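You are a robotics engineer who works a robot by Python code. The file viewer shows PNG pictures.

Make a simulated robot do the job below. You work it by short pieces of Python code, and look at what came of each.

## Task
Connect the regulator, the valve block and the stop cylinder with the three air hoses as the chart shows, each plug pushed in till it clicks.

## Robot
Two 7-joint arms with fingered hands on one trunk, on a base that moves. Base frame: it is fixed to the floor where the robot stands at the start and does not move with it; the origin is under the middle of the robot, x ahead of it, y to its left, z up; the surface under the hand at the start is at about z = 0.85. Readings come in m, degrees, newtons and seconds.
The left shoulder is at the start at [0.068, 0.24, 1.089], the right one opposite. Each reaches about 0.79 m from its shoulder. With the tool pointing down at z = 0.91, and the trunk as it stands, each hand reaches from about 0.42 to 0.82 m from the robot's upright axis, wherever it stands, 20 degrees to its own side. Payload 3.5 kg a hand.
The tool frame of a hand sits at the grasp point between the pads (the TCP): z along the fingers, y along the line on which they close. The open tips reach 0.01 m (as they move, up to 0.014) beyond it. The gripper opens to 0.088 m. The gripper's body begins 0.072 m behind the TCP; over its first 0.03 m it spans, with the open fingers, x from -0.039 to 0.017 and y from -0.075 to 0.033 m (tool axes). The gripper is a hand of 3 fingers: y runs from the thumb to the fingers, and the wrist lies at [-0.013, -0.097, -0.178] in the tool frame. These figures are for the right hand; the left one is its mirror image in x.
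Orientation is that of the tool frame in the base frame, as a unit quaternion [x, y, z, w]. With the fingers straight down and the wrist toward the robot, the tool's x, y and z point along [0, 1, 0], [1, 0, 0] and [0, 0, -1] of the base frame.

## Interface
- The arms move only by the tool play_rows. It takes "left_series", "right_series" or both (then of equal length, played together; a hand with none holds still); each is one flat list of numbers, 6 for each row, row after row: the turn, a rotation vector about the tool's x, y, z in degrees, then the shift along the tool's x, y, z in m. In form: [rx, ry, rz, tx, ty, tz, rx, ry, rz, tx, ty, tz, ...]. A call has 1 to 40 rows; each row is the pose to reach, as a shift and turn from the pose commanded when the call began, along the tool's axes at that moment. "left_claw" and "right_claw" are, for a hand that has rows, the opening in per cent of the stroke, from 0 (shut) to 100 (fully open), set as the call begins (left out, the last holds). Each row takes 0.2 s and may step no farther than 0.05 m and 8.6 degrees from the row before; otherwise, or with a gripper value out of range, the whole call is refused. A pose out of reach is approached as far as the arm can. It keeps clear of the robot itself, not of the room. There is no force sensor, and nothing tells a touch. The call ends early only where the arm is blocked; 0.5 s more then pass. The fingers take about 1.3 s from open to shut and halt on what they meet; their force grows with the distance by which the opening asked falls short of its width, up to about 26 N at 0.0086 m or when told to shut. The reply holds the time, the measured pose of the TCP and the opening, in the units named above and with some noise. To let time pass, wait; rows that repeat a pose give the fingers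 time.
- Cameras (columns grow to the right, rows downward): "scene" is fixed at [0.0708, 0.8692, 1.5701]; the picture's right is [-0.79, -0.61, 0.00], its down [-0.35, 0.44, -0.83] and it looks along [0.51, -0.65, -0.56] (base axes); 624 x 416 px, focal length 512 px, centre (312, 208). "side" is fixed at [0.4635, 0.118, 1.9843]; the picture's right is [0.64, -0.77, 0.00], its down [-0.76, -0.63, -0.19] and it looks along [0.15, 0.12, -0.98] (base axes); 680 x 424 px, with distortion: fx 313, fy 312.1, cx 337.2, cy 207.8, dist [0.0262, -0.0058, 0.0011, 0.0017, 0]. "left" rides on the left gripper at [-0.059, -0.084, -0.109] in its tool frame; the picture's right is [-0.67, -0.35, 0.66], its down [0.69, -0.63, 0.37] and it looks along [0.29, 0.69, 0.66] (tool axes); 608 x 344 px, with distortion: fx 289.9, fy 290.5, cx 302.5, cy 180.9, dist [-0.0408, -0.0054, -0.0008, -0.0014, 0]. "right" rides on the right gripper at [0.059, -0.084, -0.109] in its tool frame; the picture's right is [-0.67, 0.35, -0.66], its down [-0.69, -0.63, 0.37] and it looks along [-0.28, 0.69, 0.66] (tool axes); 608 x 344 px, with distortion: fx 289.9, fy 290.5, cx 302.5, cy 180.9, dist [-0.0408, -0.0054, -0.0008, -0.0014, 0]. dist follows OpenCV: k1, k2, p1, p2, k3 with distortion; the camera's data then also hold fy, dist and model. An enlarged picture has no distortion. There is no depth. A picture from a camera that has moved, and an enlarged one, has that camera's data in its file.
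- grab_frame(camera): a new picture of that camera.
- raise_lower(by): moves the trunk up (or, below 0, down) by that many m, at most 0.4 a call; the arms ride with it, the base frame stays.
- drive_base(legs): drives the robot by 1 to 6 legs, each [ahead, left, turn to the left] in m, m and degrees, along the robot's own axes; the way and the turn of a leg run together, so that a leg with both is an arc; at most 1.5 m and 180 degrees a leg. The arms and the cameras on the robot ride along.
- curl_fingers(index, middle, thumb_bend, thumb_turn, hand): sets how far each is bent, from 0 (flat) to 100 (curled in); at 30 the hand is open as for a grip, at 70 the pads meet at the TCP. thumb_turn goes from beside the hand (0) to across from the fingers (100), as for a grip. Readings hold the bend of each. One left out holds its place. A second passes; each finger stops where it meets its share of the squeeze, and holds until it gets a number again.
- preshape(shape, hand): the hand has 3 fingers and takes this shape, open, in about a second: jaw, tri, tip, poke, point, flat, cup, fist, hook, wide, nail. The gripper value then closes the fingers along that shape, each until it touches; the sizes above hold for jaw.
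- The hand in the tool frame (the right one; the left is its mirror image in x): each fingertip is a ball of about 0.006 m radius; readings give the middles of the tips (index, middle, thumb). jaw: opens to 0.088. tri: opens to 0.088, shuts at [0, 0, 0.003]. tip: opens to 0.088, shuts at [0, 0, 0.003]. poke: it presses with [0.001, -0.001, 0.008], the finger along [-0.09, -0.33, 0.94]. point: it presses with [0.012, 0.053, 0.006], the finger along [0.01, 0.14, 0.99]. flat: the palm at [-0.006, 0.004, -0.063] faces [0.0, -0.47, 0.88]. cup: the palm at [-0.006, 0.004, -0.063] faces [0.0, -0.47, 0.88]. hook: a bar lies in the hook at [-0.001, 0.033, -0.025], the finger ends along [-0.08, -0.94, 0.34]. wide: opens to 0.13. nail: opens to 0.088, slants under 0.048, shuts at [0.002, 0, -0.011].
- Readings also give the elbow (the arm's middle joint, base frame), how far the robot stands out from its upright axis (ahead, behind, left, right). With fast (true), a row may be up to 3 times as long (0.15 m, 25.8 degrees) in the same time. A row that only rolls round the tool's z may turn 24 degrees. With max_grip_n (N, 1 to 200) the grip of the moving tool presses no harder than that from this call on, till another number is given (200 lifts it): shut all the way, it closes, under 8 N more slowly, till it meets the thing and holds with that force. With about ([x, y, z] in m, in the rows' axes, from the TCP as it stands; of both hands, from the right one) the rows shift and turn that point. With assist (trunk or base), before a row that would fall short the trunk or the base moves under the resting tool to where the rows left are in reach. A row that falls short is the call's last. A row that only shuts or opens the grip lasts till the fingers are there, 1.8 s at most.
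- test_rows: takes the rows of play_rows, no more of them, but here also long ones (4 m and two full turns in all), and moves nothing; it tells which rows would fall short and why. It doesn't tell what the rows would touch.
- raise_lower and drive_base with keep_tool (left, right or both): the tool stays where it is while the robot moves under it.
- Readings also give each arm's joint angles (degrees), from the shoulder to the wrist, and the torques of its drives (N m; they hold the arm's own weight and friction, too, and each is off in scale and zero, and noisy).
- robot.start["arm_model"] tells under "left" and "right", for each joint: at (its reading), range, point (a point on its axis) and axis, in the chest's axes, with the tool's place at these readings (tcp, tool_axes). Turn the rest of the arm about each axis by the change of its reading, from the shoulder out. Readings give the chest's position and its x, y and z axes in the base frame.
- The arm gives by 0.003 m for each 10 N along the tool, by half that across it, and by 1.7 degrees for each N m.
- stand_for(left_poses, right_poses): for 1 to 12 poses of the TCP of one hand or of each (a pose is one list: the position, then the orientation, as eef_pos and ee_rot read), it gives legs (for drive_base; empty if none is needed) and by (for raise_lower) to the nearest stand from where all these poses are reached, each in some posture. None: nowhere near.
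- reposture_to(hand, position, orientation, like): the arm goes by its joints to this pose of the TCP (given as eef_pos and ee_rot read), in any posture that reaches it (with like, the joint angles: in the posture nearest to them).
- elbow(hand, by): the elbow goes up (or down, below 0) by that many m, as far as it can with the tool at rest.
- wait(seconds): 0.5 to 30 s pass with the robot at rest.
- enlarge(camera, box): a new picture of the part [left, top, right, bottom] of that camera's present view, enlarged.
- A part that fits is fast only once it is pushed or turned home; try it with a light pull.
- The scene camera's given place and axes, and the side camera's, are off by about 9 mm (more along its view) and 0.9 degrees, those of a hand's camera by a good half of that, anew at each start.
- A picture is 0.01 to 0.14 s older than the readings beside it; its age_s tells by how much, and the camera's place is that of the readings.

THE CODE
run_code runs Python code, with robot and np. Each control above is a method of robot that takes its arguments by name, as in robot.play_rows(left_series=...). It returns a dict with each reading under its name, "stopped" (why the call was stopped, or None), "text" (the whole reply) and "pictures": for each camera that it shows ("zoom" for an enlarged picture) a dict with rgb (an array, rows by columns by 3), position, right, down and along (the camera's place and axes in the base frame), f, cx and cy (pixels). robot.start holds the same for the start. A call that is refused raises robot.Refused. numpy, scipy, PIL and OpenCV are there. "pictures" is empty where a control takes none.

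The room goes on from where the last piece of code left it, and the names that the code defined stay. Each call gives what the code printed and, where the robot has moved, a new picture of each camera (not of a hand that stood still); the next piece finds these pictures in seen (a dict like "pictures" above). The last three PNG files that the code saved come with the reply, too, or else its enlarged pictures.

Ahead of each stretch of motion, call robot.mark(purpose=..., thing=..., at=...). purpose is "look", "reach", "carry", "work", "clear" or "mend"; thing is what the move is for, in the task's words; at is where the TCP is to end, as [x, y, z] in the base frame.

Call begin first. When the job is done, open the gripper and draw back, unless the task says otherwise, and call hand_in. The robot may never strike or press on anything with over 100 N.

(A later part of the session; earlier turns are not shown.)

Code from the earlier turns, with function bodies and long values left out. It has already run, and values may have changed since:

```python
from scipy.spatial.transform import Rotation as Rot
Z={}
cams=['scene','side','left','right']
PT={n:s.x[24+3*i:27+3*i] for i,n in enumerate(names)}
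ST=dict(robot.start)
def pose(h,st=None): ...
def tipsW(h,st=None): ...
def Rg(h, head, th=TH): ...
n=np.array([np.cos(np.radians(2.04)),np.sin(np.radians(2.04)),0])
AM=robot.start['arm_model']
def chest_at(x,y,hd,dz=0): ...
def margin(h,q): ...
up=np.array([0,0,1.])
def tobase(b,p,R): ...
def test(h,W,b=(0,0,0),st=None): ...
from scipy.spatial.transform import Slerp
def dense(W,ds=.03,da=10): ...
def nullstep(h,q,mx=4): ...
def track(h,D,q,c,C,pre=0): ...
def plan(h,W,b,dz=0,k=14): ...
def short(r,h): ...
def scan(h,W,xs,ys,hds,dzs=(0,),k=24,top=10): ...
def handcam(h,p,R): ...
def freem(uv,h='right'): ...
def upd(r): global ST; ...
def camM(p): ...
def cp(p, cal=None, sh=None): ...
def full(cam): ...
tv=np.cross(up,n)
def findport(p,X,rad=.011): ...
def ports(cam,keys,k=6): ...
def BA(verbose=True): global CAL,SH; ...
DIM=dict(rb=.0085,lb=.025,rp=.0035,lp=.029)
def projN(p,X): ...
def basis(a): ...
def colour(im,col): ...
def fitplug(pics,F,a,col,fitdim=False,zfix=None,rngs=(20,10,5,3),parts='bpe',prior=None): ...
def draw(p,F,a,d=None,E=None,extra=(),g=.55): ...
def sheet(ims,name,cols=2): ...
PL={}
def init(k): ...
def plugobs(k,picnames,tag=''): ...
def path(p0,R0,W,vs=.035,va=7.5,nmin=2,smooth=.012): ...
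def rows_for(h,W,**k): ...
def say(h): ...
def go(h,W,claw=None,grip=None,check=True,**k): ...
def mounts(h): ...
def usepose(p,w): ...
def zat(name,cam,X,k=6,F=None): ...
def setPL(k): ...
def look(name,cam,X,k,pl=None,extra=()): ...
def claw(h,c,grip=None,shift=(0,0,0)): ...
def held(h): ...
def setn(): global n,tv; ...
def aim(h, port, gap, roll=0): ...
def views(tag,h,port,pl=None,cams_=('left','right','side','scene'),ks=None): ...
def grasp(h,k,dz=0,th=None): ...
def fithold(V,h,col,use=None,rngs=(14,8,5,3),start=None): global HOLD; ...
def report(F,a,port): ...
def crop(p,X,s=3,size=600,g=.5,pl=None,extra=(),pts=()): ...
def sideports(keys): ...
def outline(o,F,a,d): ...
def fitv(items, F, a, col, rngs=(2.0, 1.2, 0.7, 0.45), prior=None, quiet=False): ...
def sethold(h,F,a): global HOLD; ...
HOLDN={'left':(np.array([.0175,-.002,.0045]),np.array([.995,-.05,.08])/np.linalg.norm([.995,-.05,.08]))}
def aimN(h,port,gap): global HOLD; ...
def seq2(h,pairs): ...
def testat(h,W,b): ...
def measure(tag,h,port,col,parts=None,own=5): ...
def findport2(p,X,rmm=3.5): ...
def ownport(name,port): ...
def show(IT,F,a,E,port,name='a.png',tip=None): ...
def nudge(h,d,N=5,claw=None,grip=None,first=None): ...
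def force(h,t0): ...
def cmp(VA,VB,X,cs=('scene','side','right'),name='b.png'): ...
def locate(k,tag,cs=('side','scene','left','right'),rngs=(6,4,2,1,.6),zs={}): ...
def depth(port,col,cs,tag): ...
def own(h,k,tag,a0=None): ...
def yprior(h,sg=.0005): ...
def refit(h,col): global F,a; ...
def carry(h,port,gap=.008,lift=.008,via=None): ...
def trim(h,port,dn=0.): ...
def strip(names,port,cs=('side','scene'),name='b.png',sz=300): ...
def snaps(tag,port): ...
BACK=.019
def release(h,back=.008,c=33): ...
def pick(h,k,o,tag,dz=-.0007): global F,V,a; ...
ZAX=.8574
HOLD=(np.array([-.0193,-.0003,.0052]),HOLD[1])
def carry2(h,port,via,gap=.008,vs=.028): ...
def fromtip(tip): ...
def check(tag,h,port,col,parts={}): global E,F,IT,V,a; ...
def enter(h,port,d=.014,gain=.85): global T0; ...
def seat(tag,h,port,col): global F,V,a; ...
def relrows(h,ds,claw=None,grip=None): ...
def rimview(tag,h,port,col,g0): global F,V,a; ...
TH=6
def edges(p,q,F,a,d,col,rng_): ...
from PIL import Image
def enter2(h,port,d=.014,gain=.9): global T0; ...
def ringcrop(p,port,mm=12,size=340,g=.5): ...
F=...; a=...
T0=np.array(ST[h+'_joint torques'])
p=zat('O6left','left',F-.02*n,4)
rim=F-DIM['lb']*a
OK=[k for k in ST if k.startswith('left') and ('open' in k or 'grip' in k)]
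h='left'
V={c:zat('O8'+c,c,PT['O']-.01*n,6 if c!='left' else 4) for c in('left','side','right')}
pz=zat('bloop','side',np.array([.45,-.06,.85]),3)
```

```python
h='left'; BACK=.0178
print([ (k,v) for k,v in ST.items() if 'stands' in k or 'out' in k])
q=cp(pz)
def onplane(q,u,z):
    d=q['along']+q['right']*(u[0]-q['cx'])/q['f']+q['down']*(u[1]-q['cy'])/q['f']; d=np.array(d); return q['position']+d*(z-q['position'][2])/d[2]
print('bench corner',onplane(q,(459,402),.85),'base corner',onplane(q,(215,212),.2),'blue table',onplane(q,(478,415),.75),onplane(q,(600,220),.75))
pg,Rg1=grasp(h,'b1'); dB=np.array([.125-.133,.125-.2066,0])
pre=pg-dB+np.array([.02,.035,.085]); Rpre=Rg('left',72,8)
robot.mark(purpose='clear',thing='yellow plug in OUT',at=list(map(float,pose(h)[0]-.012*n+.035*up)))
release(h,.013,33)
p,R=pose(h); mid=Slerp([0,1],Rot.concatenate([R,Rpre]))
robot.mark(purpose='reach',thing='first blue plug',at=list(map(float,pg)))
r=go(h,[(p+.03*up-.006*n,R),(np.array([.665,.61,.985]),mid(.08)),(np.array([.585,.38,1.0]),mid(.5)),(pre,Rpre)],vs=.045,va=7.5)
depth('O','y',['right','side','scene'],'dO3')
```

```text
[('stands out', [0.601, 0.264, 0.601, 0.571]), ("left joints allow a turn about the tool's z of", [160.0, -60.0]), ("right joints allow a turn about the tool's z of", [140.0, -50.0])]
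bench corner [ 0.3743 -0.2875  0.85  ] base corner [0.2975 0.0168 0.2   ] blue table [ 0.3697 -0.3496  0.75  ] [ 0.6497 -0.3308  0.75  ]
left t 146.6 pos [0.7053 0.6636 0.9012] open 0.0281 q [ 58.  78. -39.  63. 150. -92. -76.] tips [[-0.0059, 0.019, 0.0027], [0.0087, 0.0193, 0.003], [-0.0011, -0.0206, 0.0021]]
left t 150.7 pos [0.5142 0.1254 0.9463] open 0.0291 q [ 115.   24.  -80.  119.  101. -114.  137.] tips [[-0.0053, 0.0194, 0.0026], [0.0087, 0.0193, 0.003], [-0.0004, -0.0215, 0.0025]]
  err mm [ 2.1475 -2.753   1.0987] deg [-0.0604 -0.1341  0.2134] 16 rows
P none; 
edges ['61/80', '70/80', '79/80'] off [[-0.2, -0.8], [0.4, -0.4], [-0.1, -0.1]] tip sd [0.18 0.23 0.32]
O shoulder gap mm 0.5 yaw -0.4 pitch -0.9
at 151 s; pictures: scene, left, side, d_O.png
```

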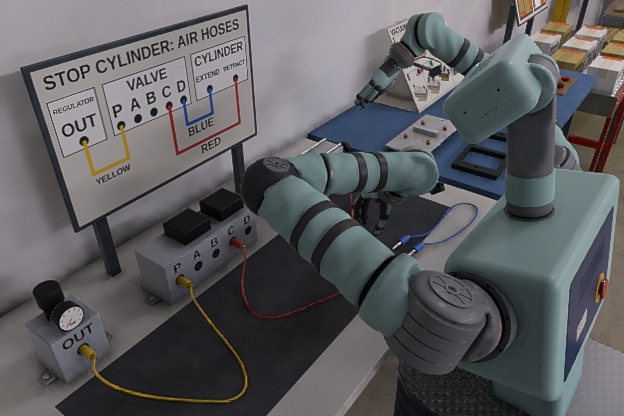

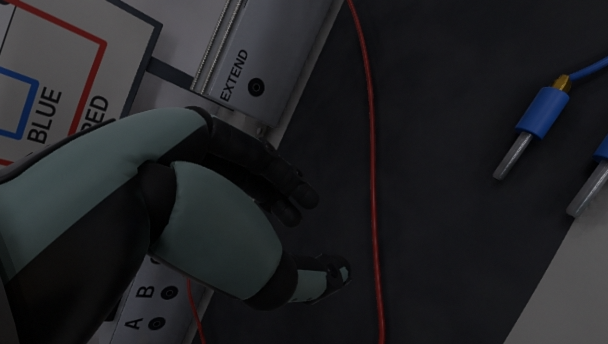

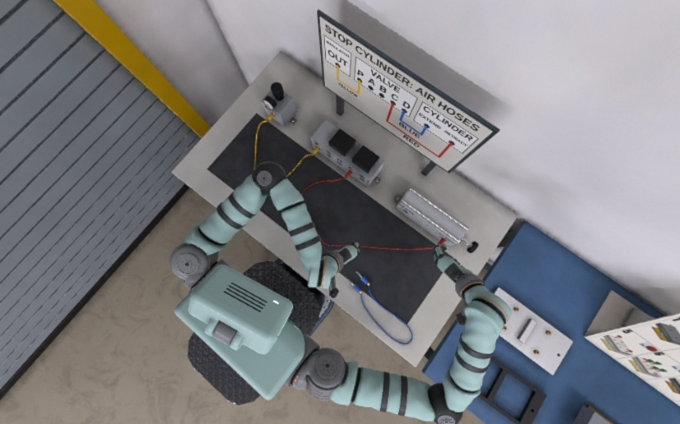

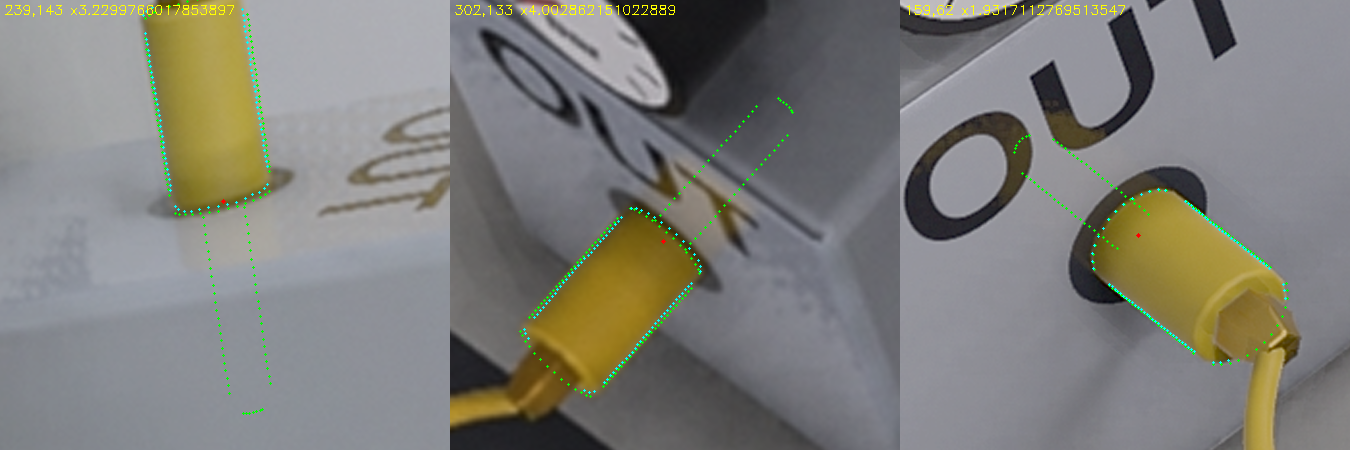

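```python
sheet([ringcrop(Z[t+c],'O',mm=14,size=400,g=.7) for c in('side','right') for t in('O5','O8','dO3')]+[ringcrop(Z[t],'O',mm=14,size=400,g=.7) for t in('z1Oc','dO3scene')],'a.png',3)
```

```text
at 151 s; pictures: a.png
```

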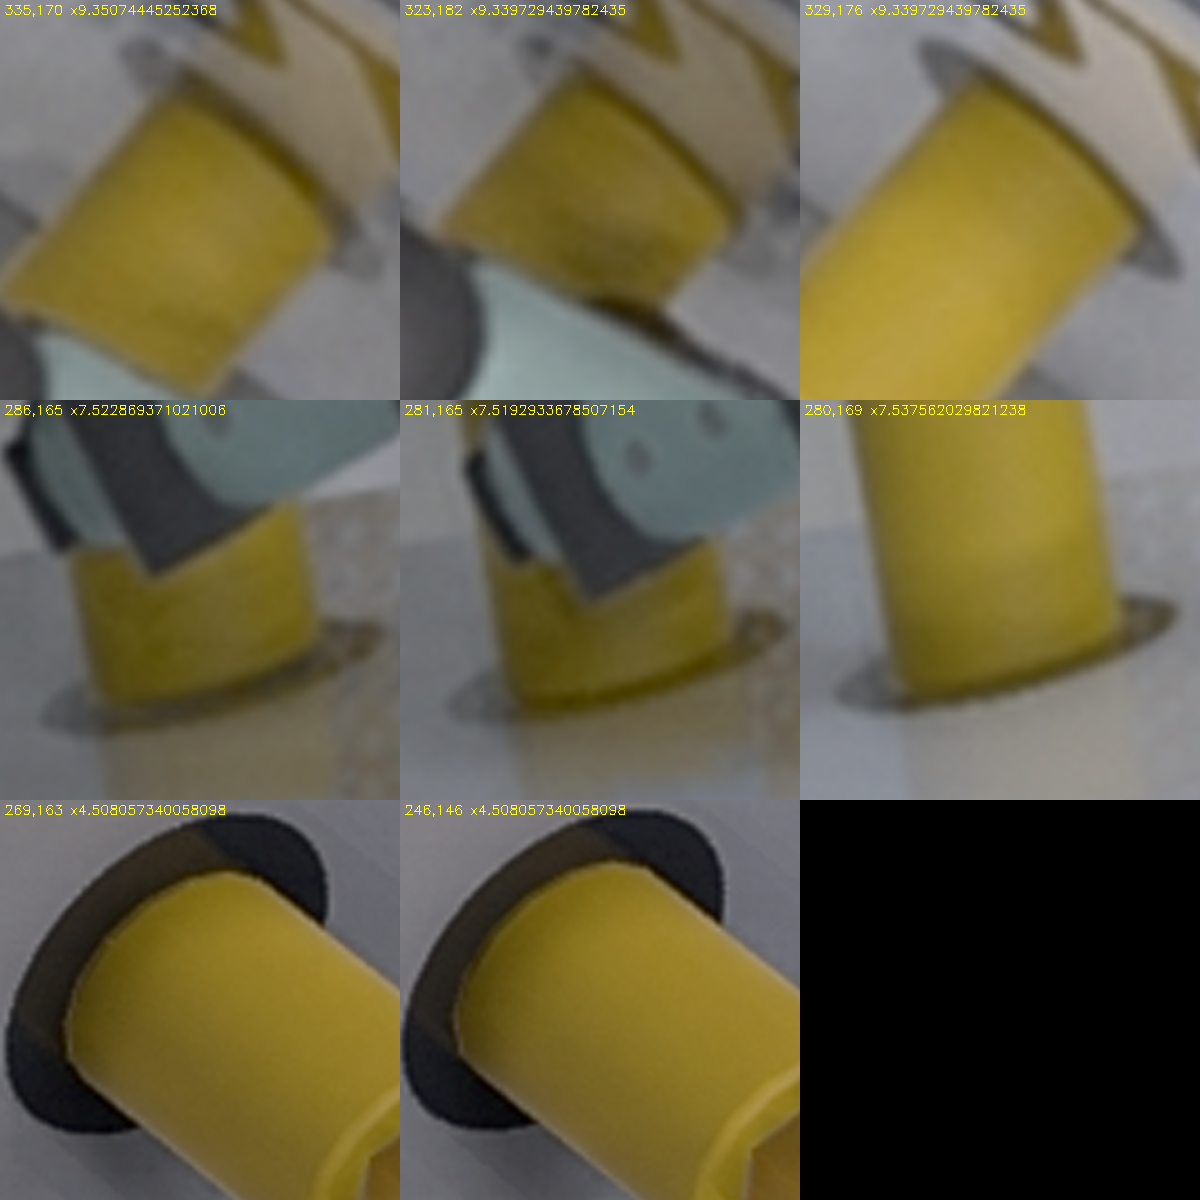

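```python
h='left'; print(AM[h]['lim'].T, ST['left_joint angles'], ST['robot x, y, heading'])
W=seq2('left',[('b1','E'),('b2','D')])
for b in [(.125,.125,0),(.133,.14,0),(.115,.10,0),(.10,.08,0)]:
    x0,y0,h0=ST['robot x, y, heading']; c,C=chest_at(*b); pL,RL=pose(h)
    D=dense([(pL+[b[0]-x0,b[1]-y0,0],RL)]+W); Q,bad=track(h,D,np.array(ST['left_joint angles']),c,C)
    print(b,testat(h,dense(W,.06,20),b),'bad %.4f'%bad,len(Q),len(D),'margin %.0f'%min(margin(h,q) for q in Q),'elbow %.0f %.0f'%(Q[:,3].min(),Q[:,3].max()))
    if b[0]==.125: print(Q[::4].round())
```

```text
[[ -66.  -23. -147.    2. -164. -164. -172.]
 [ 170.  147.  147.  144.  164.  164.  172.]] [114.6, 24.0, -80.0, 118.9, 101.3, -113.6, 137.1] [0.1331, 0.2066, -0.1]
(0.125, 0.125, 0) ok bad 0.0001 51 51 margin 8 elbow 44 128
[[ 115.   24.  -80.  118.  101. -113.  137.]
 [ 115.   10.  -93.  110.   97. -110.  155.]
 [ 108.   23.  -83.  113.   87. -101.  123.]
 [  93.   34.  -71.  100.   85.  -69.   46.]
 [  90.   25.  -60.   65.  117.  -75.  -19.]
 [  93.   24.  -55.   59.  119.  -82.  -18.]
 [  96.   34.  -70.  103.   85.  -76.   57.]
 [ 111.   21.  -83.  117.   92. -106.  132.]
 [ 120.    6.  -94.  114.  101. -108.  164.]
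 [ 115.   26.  -88.  125.   91. -103.  138.]
 [  95.   53.  -78.  125.   78.  -70.   67.]
 [  86.   61.  -70.  100.  121.  -61.  -17.]
 [  84.   47.  -59.   67.  134.  -82.  -37.]]
(0.133, 0.14, 0) ok bad 0.0002 52 52 margin 9 elbow 45 127
(0.115, 0.1, 0) ok bad 0.0002 51 51 margin 8 elbow 43 130
(0.1, 0.08, 0) ok bad 0.0002 51 51 margin 9 elbow 37 131
at 151 s; pictures: scene, side
```

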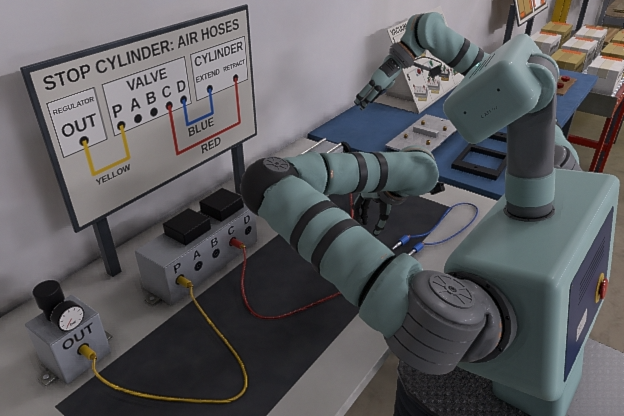

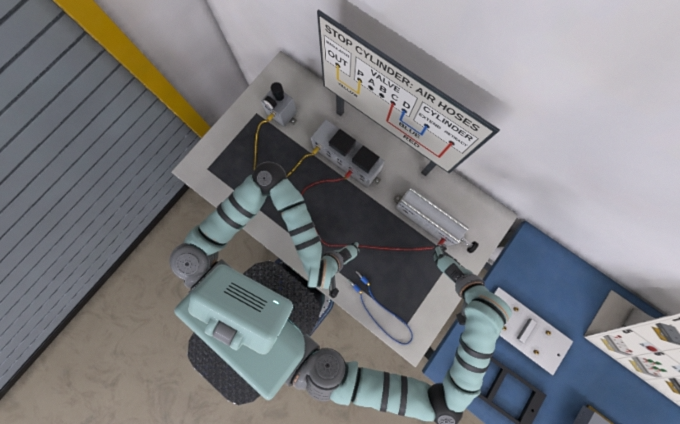

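```python
h='left'; x0,y0,h0=ST['robot x, y, heading']
upd(robot.drive_base(legs=[[float(.125-x0),float(.125-y0),0]])); print(ST['robot x, y, heading'],ST['stopped']); say(h)
pg,R=grasp(h,'b1')
r=go(h,[(pg+.022*up,R)],claw=26,vs=.025,va=5)
o=own(h,'b1','b1o'); p,R=pose(h); print('in hand',R.inv().apply(o[0]-p)*1e3)
```

```text
[0.1271, 0.1218, 0.1] None
left t 152.4 pos [0.5066 0.0438 0.9465] open 0.0291 q [ 114.   24.  -80.  119.  101. -114.  137.] tips [[-0.0053, 0.0194, 0.0026], [0.0087, 0.0193, 0.003], [-0.0004, -0.0215, 0.0025]]
left t 153.8 pos [0.4836 0.013  0.8823] open 0.022 q [ 116.   12.  -88.  112.  101. -114.  156.] tips [[-0.005, 0.0169, 0.0031], [0.0095, 0.017, 0.003], [0.0003, -0.018, 0.0032]]
  err mm [-0.4525  1.447   0.0987] deg [-0.2384 -0.0697 -0.0739] 5 rows
edges ['55/55'] off [[0.0, 0.0]] tip sd [0.27 0.14 0.31]
own [0.4871 0.0297 0.8565] [ 1.1413  0.4082 -0.7025] 84.29051334874681
in hand [14.2585  1.6307 27.3763]
at 154 s; pictures: scene, right, left, side, a.png
```

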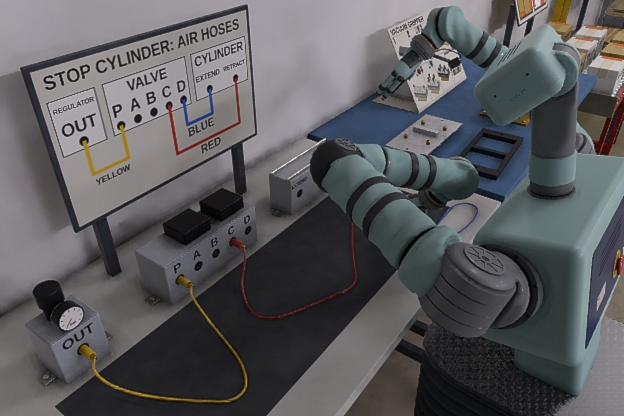

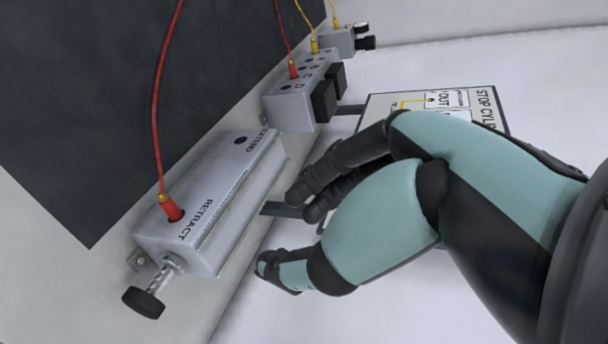

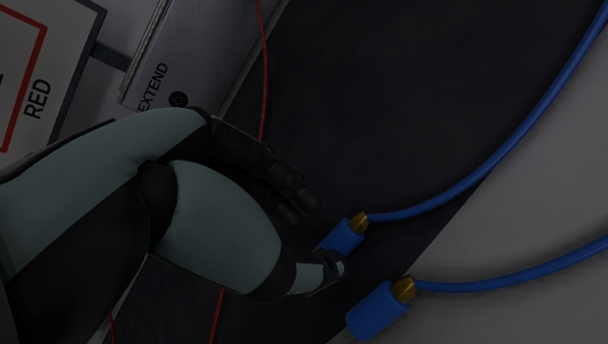

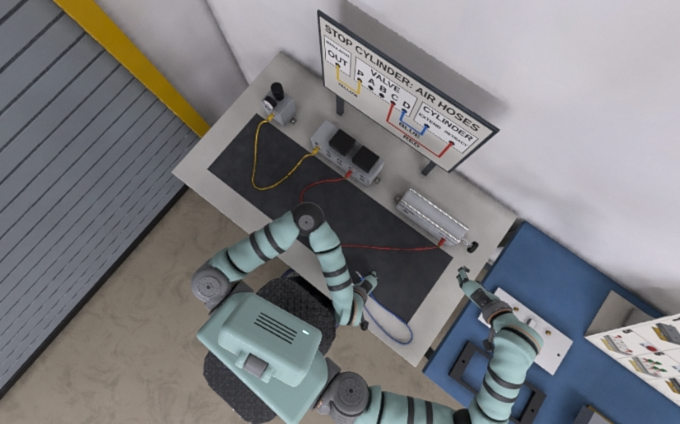

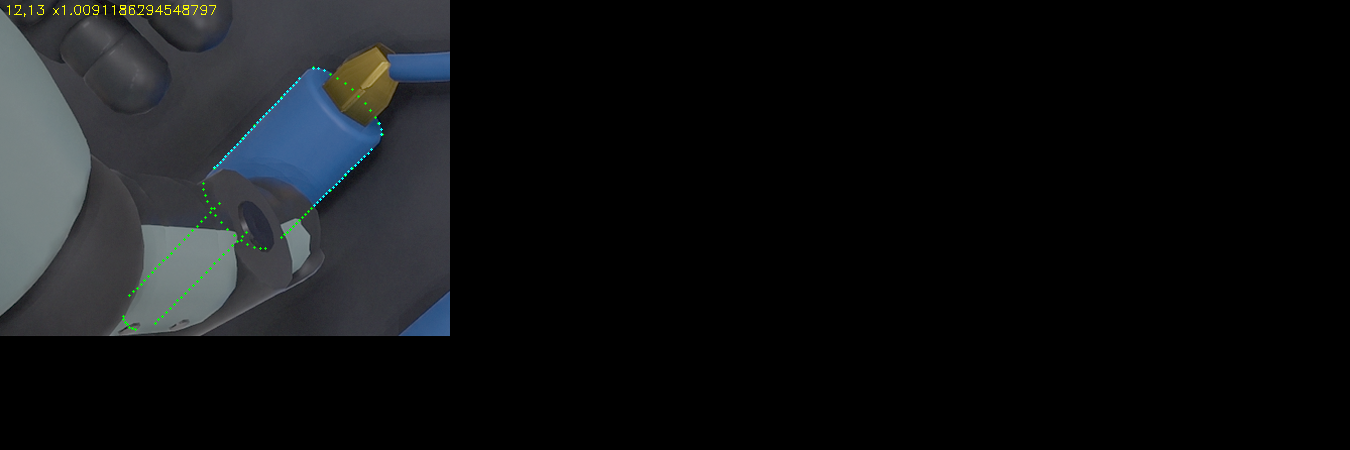

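```python
def down(h,k,o,tag,zax=.0034):
    global TG,o2
    PL[k]=o; p,R=grasp(h,k); p[2]=o[0][2]+zax; TG=np.array(ST[h+'_joint torques'])
    r=go(h,[(p,R)],nmin=4); print('  force',force(h,TG))
    o2=own(h,k,tag); p,R=pose(h); Ft=R.inv().apply(o2[0]-p); at=R.inv().apply(o2[1])
    print('in hand',Ft*1e3,at,'axis at TCP y,z',((Ft-Ft[0]/at[0]*at)*1e3)[1:])
def shut(h,k,tag):
    global V,F,a
    F,a=o2; claw(h,0,grip=14); print('  force',force(h,TG))
    V={h:zat(tag+h,h,F-.012*a,3.5)}; usepose(V[h],1); V[h]['shot']=None; yp=yprior(h)
    F,a,E=fitv([(V[h],'be',.01)],F,a,k[0],rngs=(5,3,1.5,.6),prior=lambda FF,aa:np.r_[aa[2]/.02,(FF[2]-ZAX)/.002,yp(FF,aa)]); sethold(h,F,a); print(HOLD)
    for c in cams:
        if c!=h: V[c]=zat(tag+c,c,F-.012*a,6)
    sheet([draw(q,F,a,extra=tipsW(h)) for q in V.values() if q is not None],'a.png')
down('left','b1',o,'b1o2')
```

```text
left t 154.9 pos [0.4843 0.0101 0.8605] open 0.0229 q [ 114.   10.  -91.  110.   98. -113.  156.] tips [[-0.005, 0.0169, 0.0031], [0.0098, 0.0183, 0.0025], [0.0003, -0.018, 0.0032]]
  err mm [-1.015  -1.8487  0.6012] deg [0.0103 0.1219 0.2787] 4 rows
  force [-0.6  0.6  0. ]
edges ['45/45'] off [[0.0, 0.0]] tip sd [0.35 0.17 0.32]
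own [0.486  0.0293 0.8561] [-1.0392 -0.3495 -0.4064] 84.58629745725031
in hand [18.7238 -0.07    6.3994] [ 0.9946 -0.0003  0.1036] axis at TCP y,z [-0.0643  4.4496]
at 155 s; pictures: scene, left, side, a.png
```

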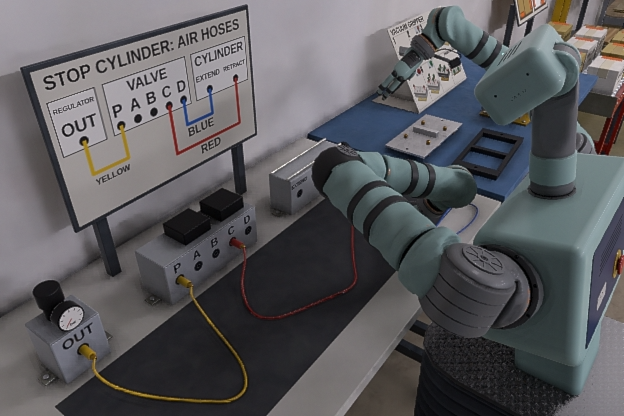

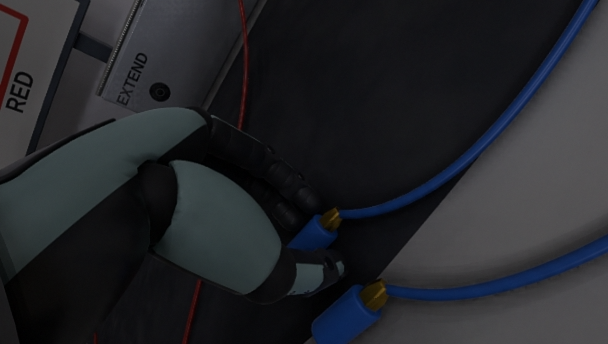

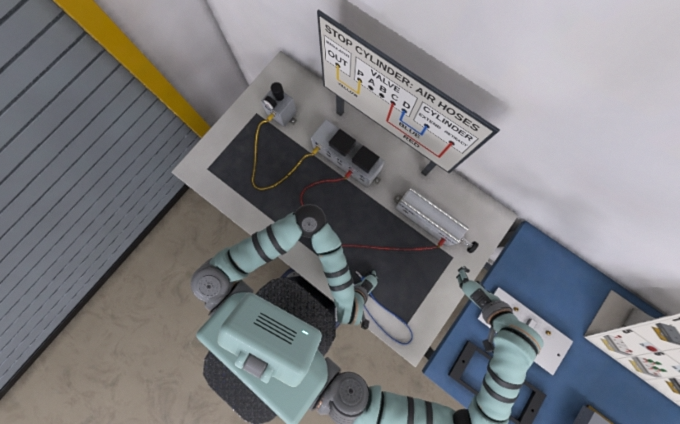

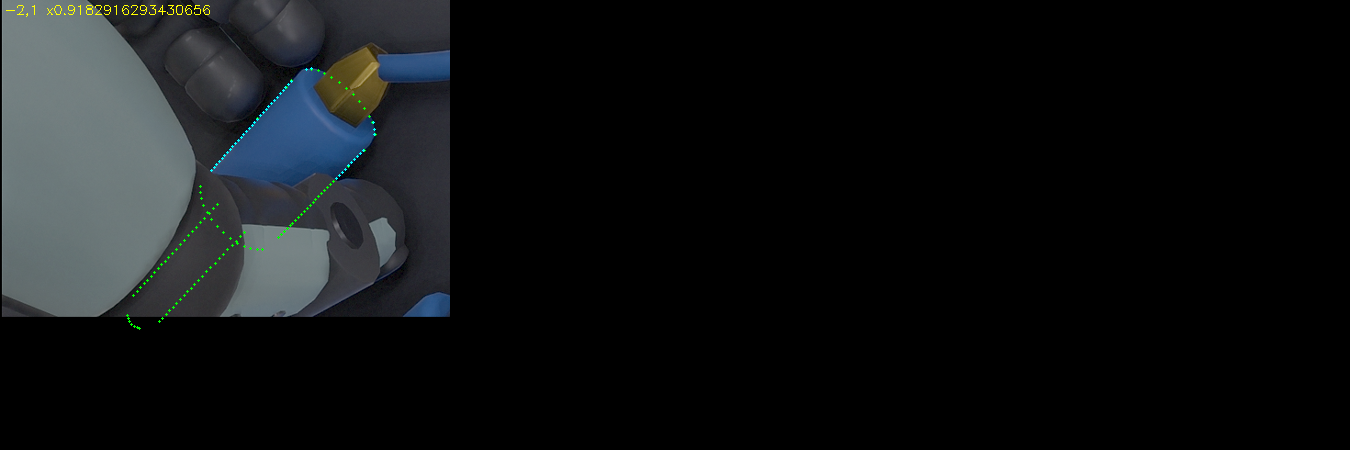

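```python
h='left'; a=o2[1]
claw(h,0,grip=14,shift=-.0008*up+.001*a)
shut(h,'b1','b1g')
```

```text
left t 155.6 pos [0.486  0.0105 0.8621] open 0.0106 q [ 114.   10.  -91.  110.   98. -113.  157.] tips [[-0.0052, 0.0142, 0.0042], [0.0091, 0.0129, 0.0036], [0.0, -0.011, 0.0036]]
left t 156.1 pos [0.4863 0.0105 0.8617] open 0.0099 q [ 114.   10.  -91.  110.   98. -113.  157.] tips [[-0.0046, 0.0118, 0.0032], [0.0088, 0.0122, 0.0034], [0.0, -0.0103, 0.003]]
  force [-1.3  1.7 -4.2]
edges ['13/13'] off [[-0.0, -0.0]] tip sd [1.28 0.48 1.12]
(array([ 0.0224, -0.0005,  0.0056]), array([ 0.9932, -0.0492,  0.1055]))
at 156 s; pictures: scene, left, side, a.png
```

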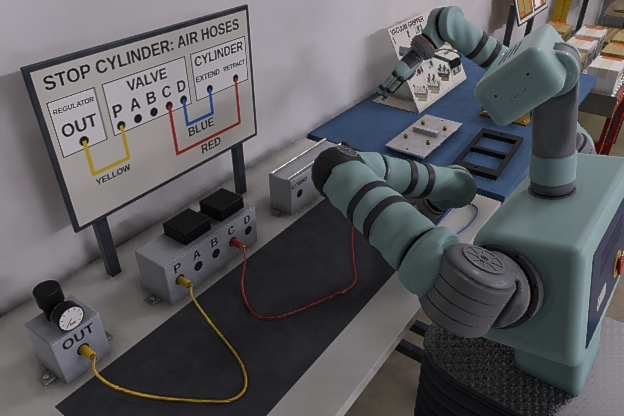

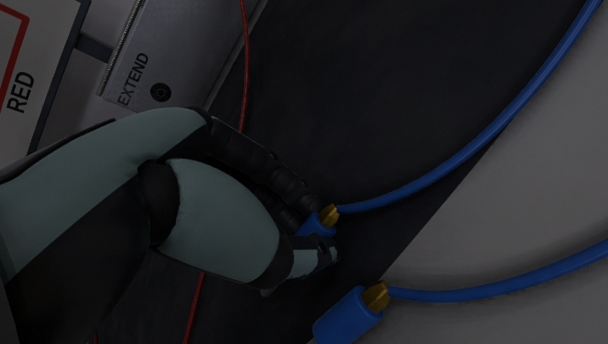

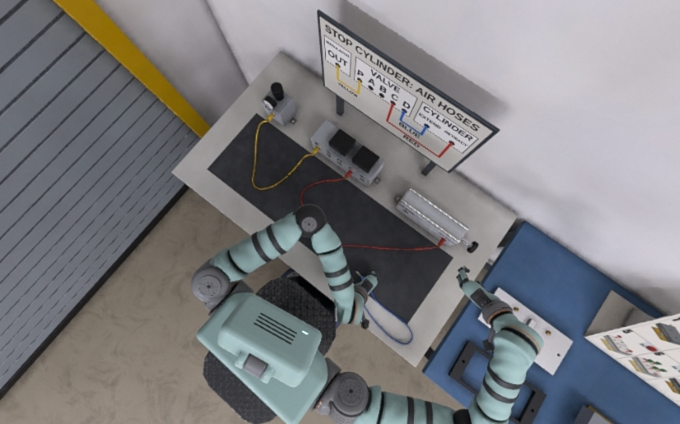

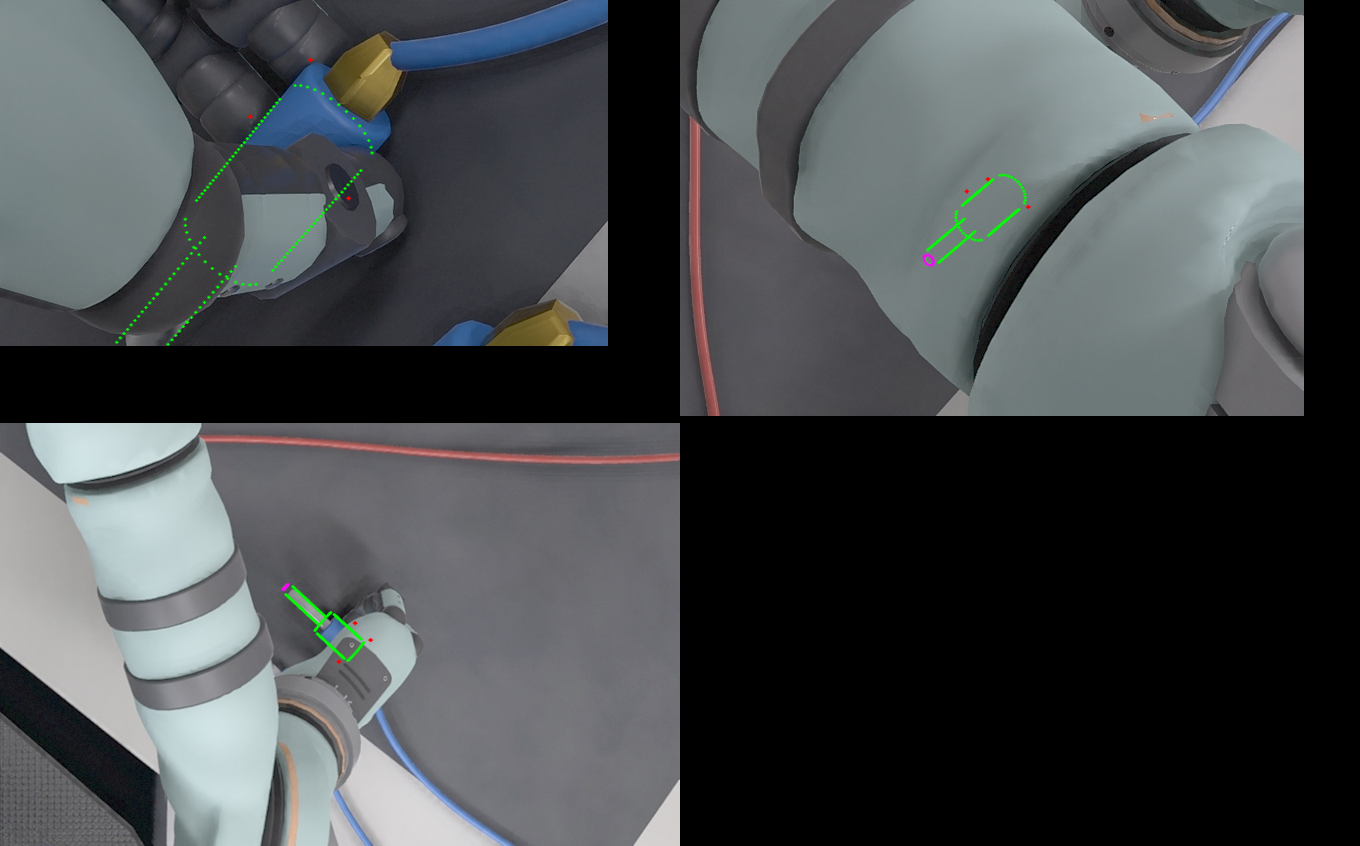

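```python
h='left'; yp=yprior(h)
F,a,E=fitv([(V[h],'be',.01),(V['side'],'pqt',1.)],F-.0036*a,a,'b',rngs=(1.5,1,.6),prior=lambda FF,aa:np.r_[aa[2]/.02,(FF[2]-ZAX)/.002,yp(FF,aa)]); sethold(h,F,a); print(HOLD)
show([(V[h],),(V['side'],)],F,a,E,None)
p,R=aim(h,'E',.008); print(p)
```

```text
edges ['24/25', '55/55'] off [[-0.0, -0.0], [-0.6, 0.1]] tip sd [0.47 0.23 0.56]
(array([0.0183, 0.0001, 0.0056]), array([ 0.9932, -0.0558,  0.1026]))
[0.7029 0.058  0.9034]
at 156 s; pictures: a.png
```

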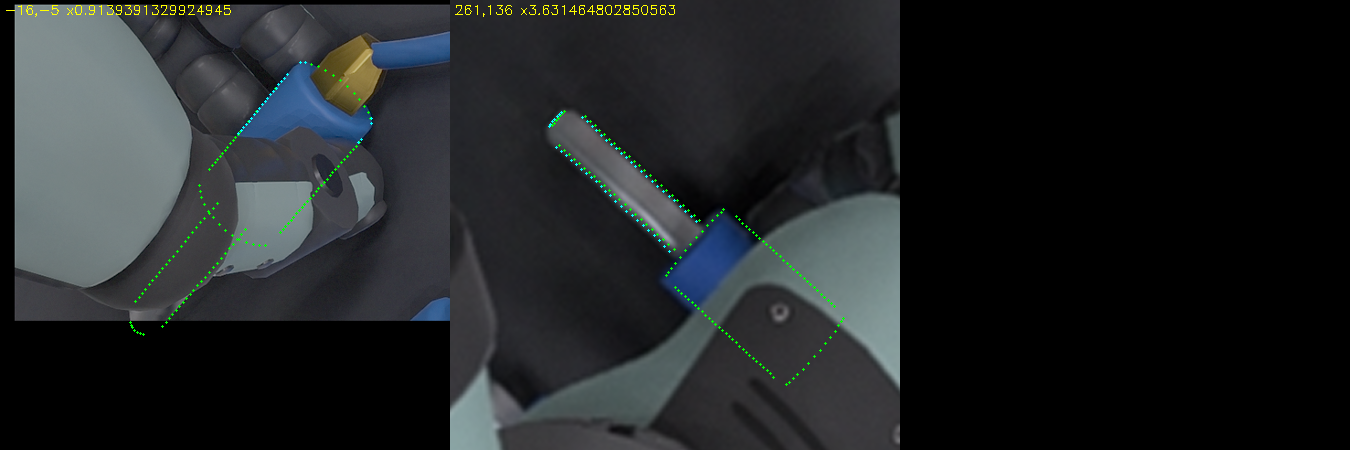

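```python
h='left'; robot.mark(purpose='carry',thing='first blue plug to EXTEND',at=list(map(float,p)))
r=carry2(h,'E',[((0.515,0.02,0.903),.18),((0.60,0.045,0.912),.66)])
if r: check('E1',h,'E','b',parts={'right':'qt','scene':'','side':'qt','tip':'t'})
```

```text
left t 159.9 pos [0.7034 0.0591 0.9007] open 0.0099 q [ 89.  27. -59.  68. 115. -75. -18.] tips [[-0.0046, 0.0118, 0.0032], [0.0088, 0.0122, 0.0034], [0.0, -0.0103, 0.003]]
  err mm [ 0.4772  1.1386 -2.6639] deg [0.1629 0.166  0.0076] 16 rows
P none; A none; B none; C none; D none; E 1.1 0.0109; R none; 
own port offset mm [0.05 0.15] score 1.06
edges ['25/25', '19/24', '17/21', '5/6'] off [[0.0, 0.2], [0.0, 0.1], [-0.2, 0.7], [-0.3, 0.3]] tip sd [0.23 0.23 0.29]
tip: gap 8.0 left 0.3 up -4.5 | yaw -0.0 pitch -1.3
(array([0.0177, 0.0009, 0.0066]), array([ 0.991 , -0.0554,  0.1216]))
at 160 s; pictures: scene, left, side, a.png
```

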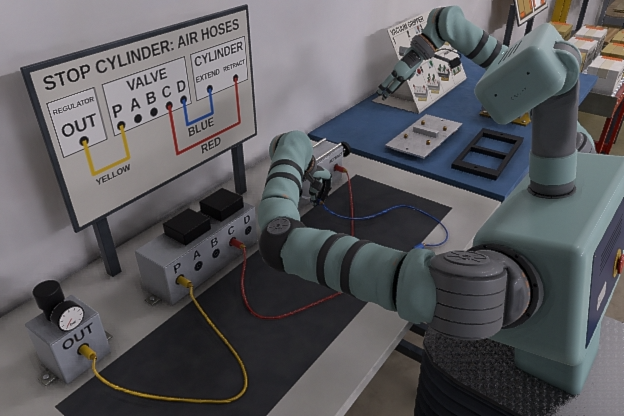

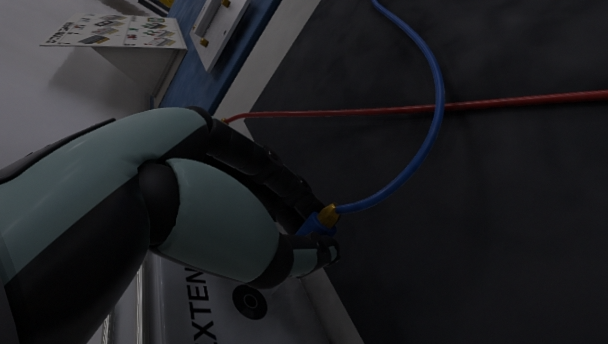

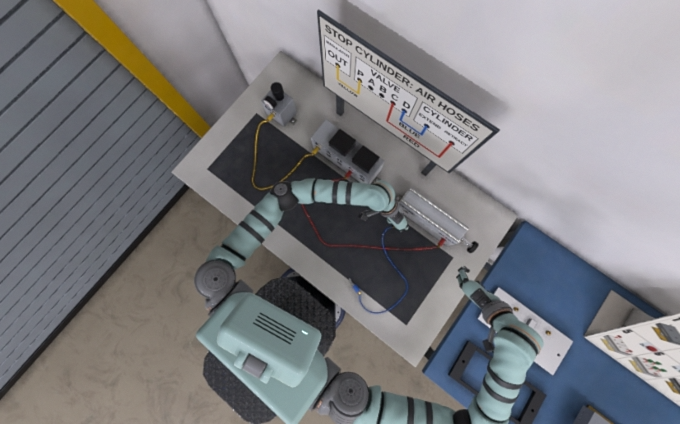

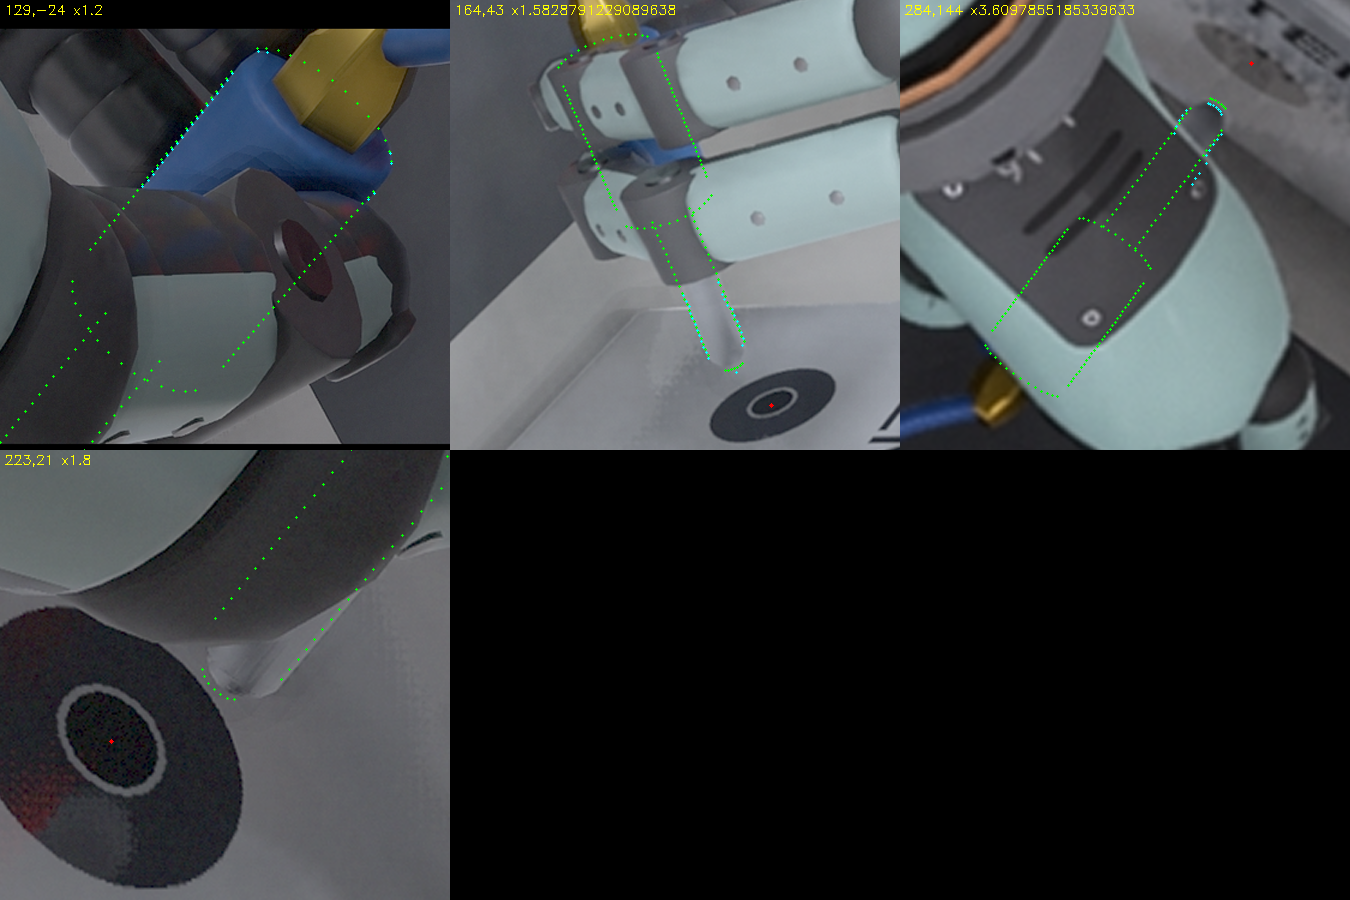

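```python
h='left'
def trim2(h,port,dn=0.,gain=1.):
    p,R=pose(h); dR=Rot.from_rotvec(np.cross(a,n)*.8); tip=F+DIM['lp']*a
    t=p+dR.apply(tip-p)-PT[port]; off=-gain*((t@tv)*tv+t[2]*up)+dn*n; rows=[]
    rv=np.degrees(R.inv().apply(dR.as_rotvec()))
    for s in(.6,1): rows+=list(map(float,rv*s))+list(map(float,R.inv().apply(off*s)))
    upd(robot.play_rows(**{h+'_series':rows})); say(h)
trim2(h,'E',.003)
check('E2',h,'E','b',parts={'right':'qt','scene':'','side':'qt','tip':'t'})
```

```text
left t 160.5 pos [0.7054 0.0575 0.9048] open 0.0099 q [ 90.  26. -59.  68. 114. -75. -18.] tips [[-0.0046, 0.0118, 0.0032], [0.0088, 0.0122, 0.0034], [0.0, -0.0103, 0.003]]
P none; A none; B 1.4 0.0104; C none; D none; E 0.8 0.0109; R none; 
own port offset mm [ 0.85 -0.85] score 0.9
edges ['25/25', '24/31', '17/21', '7/7'] off [[-0.1, 0.1], [-0.0, -0.0], [-0.2, 0.2], [-0.1, 0.1]] tip sd [0.19 0.2  0.27]
tip: gap 5.3 left -1.3 up -0.1 | yaw -0.7 pitch -1.4
(array([0.0183, 0.0005, 0.0065]), array([ 0.9895, -0.0429,  0.1377]))
at 161 s; pictures: scene, left, side, a.png
```

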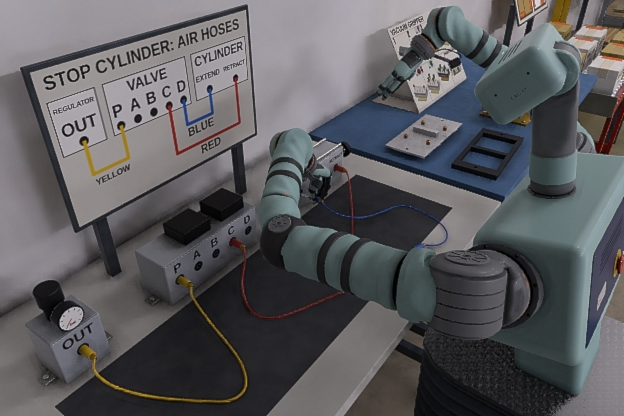

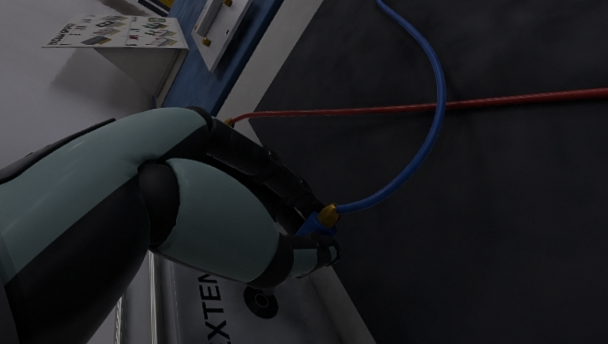

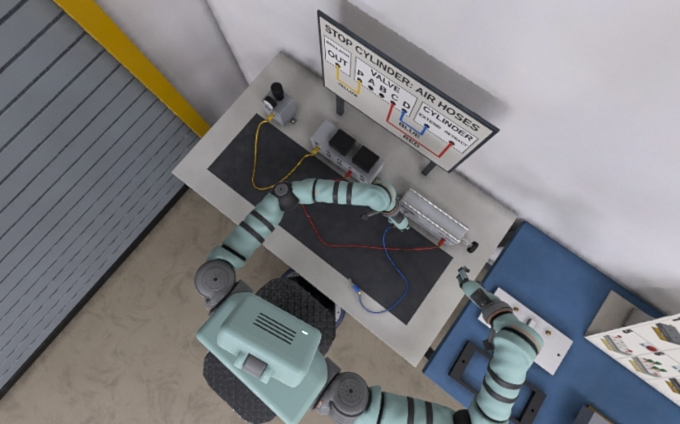

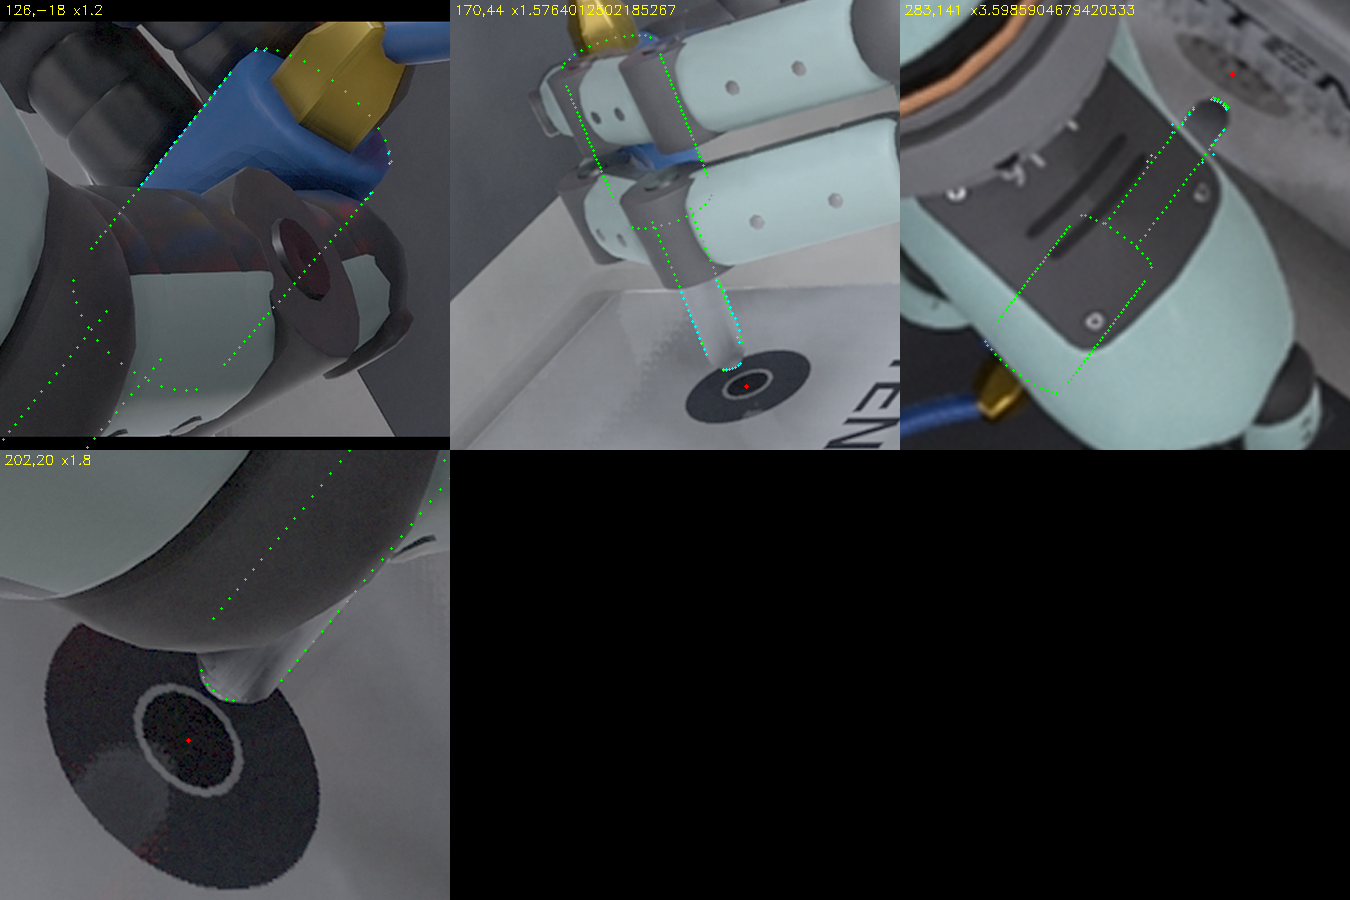

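```python
h='left'; p,R=pose(h)
robot.mark(purpose='work',thing='blue plug into EXTEND',at=list(map(float,p+.035*n)))
enter2(h,'E',d=.012,gain=.85)
F,a=held(h); V={c:zat('E3'+c,c,F+.01*a,6) for c in('right','side')}; V[h]=zat('E3'+h,h,F-.012*a,5); V['tip']=zat('E3tip',h,PT['E']-.004*n,4.5)
sheet([draw(V[c],F,a) for c in('tip','right','left','side')],'a.png'); report(F,a,'E')
```

```text
turn [ 0.0462 -1.1614  0.5911] off [-0.0267  0.6718 -0.7245]
left t 162.3 pos [0.7172 0.0594 0.9024] open 0.01 q [ 90.  26. -59.  66. 113. -74. -20.] tips [[-0.0046, 0.0118, 0.0032], [0.0088, 0.0122, 0.0034], [0.0, -0.0103, 0.003]]
  moved 11.866226071073092 force [ 0.1 -0.6 -0.5]
tip: gap -6.7 left 0.5 up -1.4 | yaw -0.3 pitch -0.0
at 162 s; pictures: scene, left, side, a.png
```

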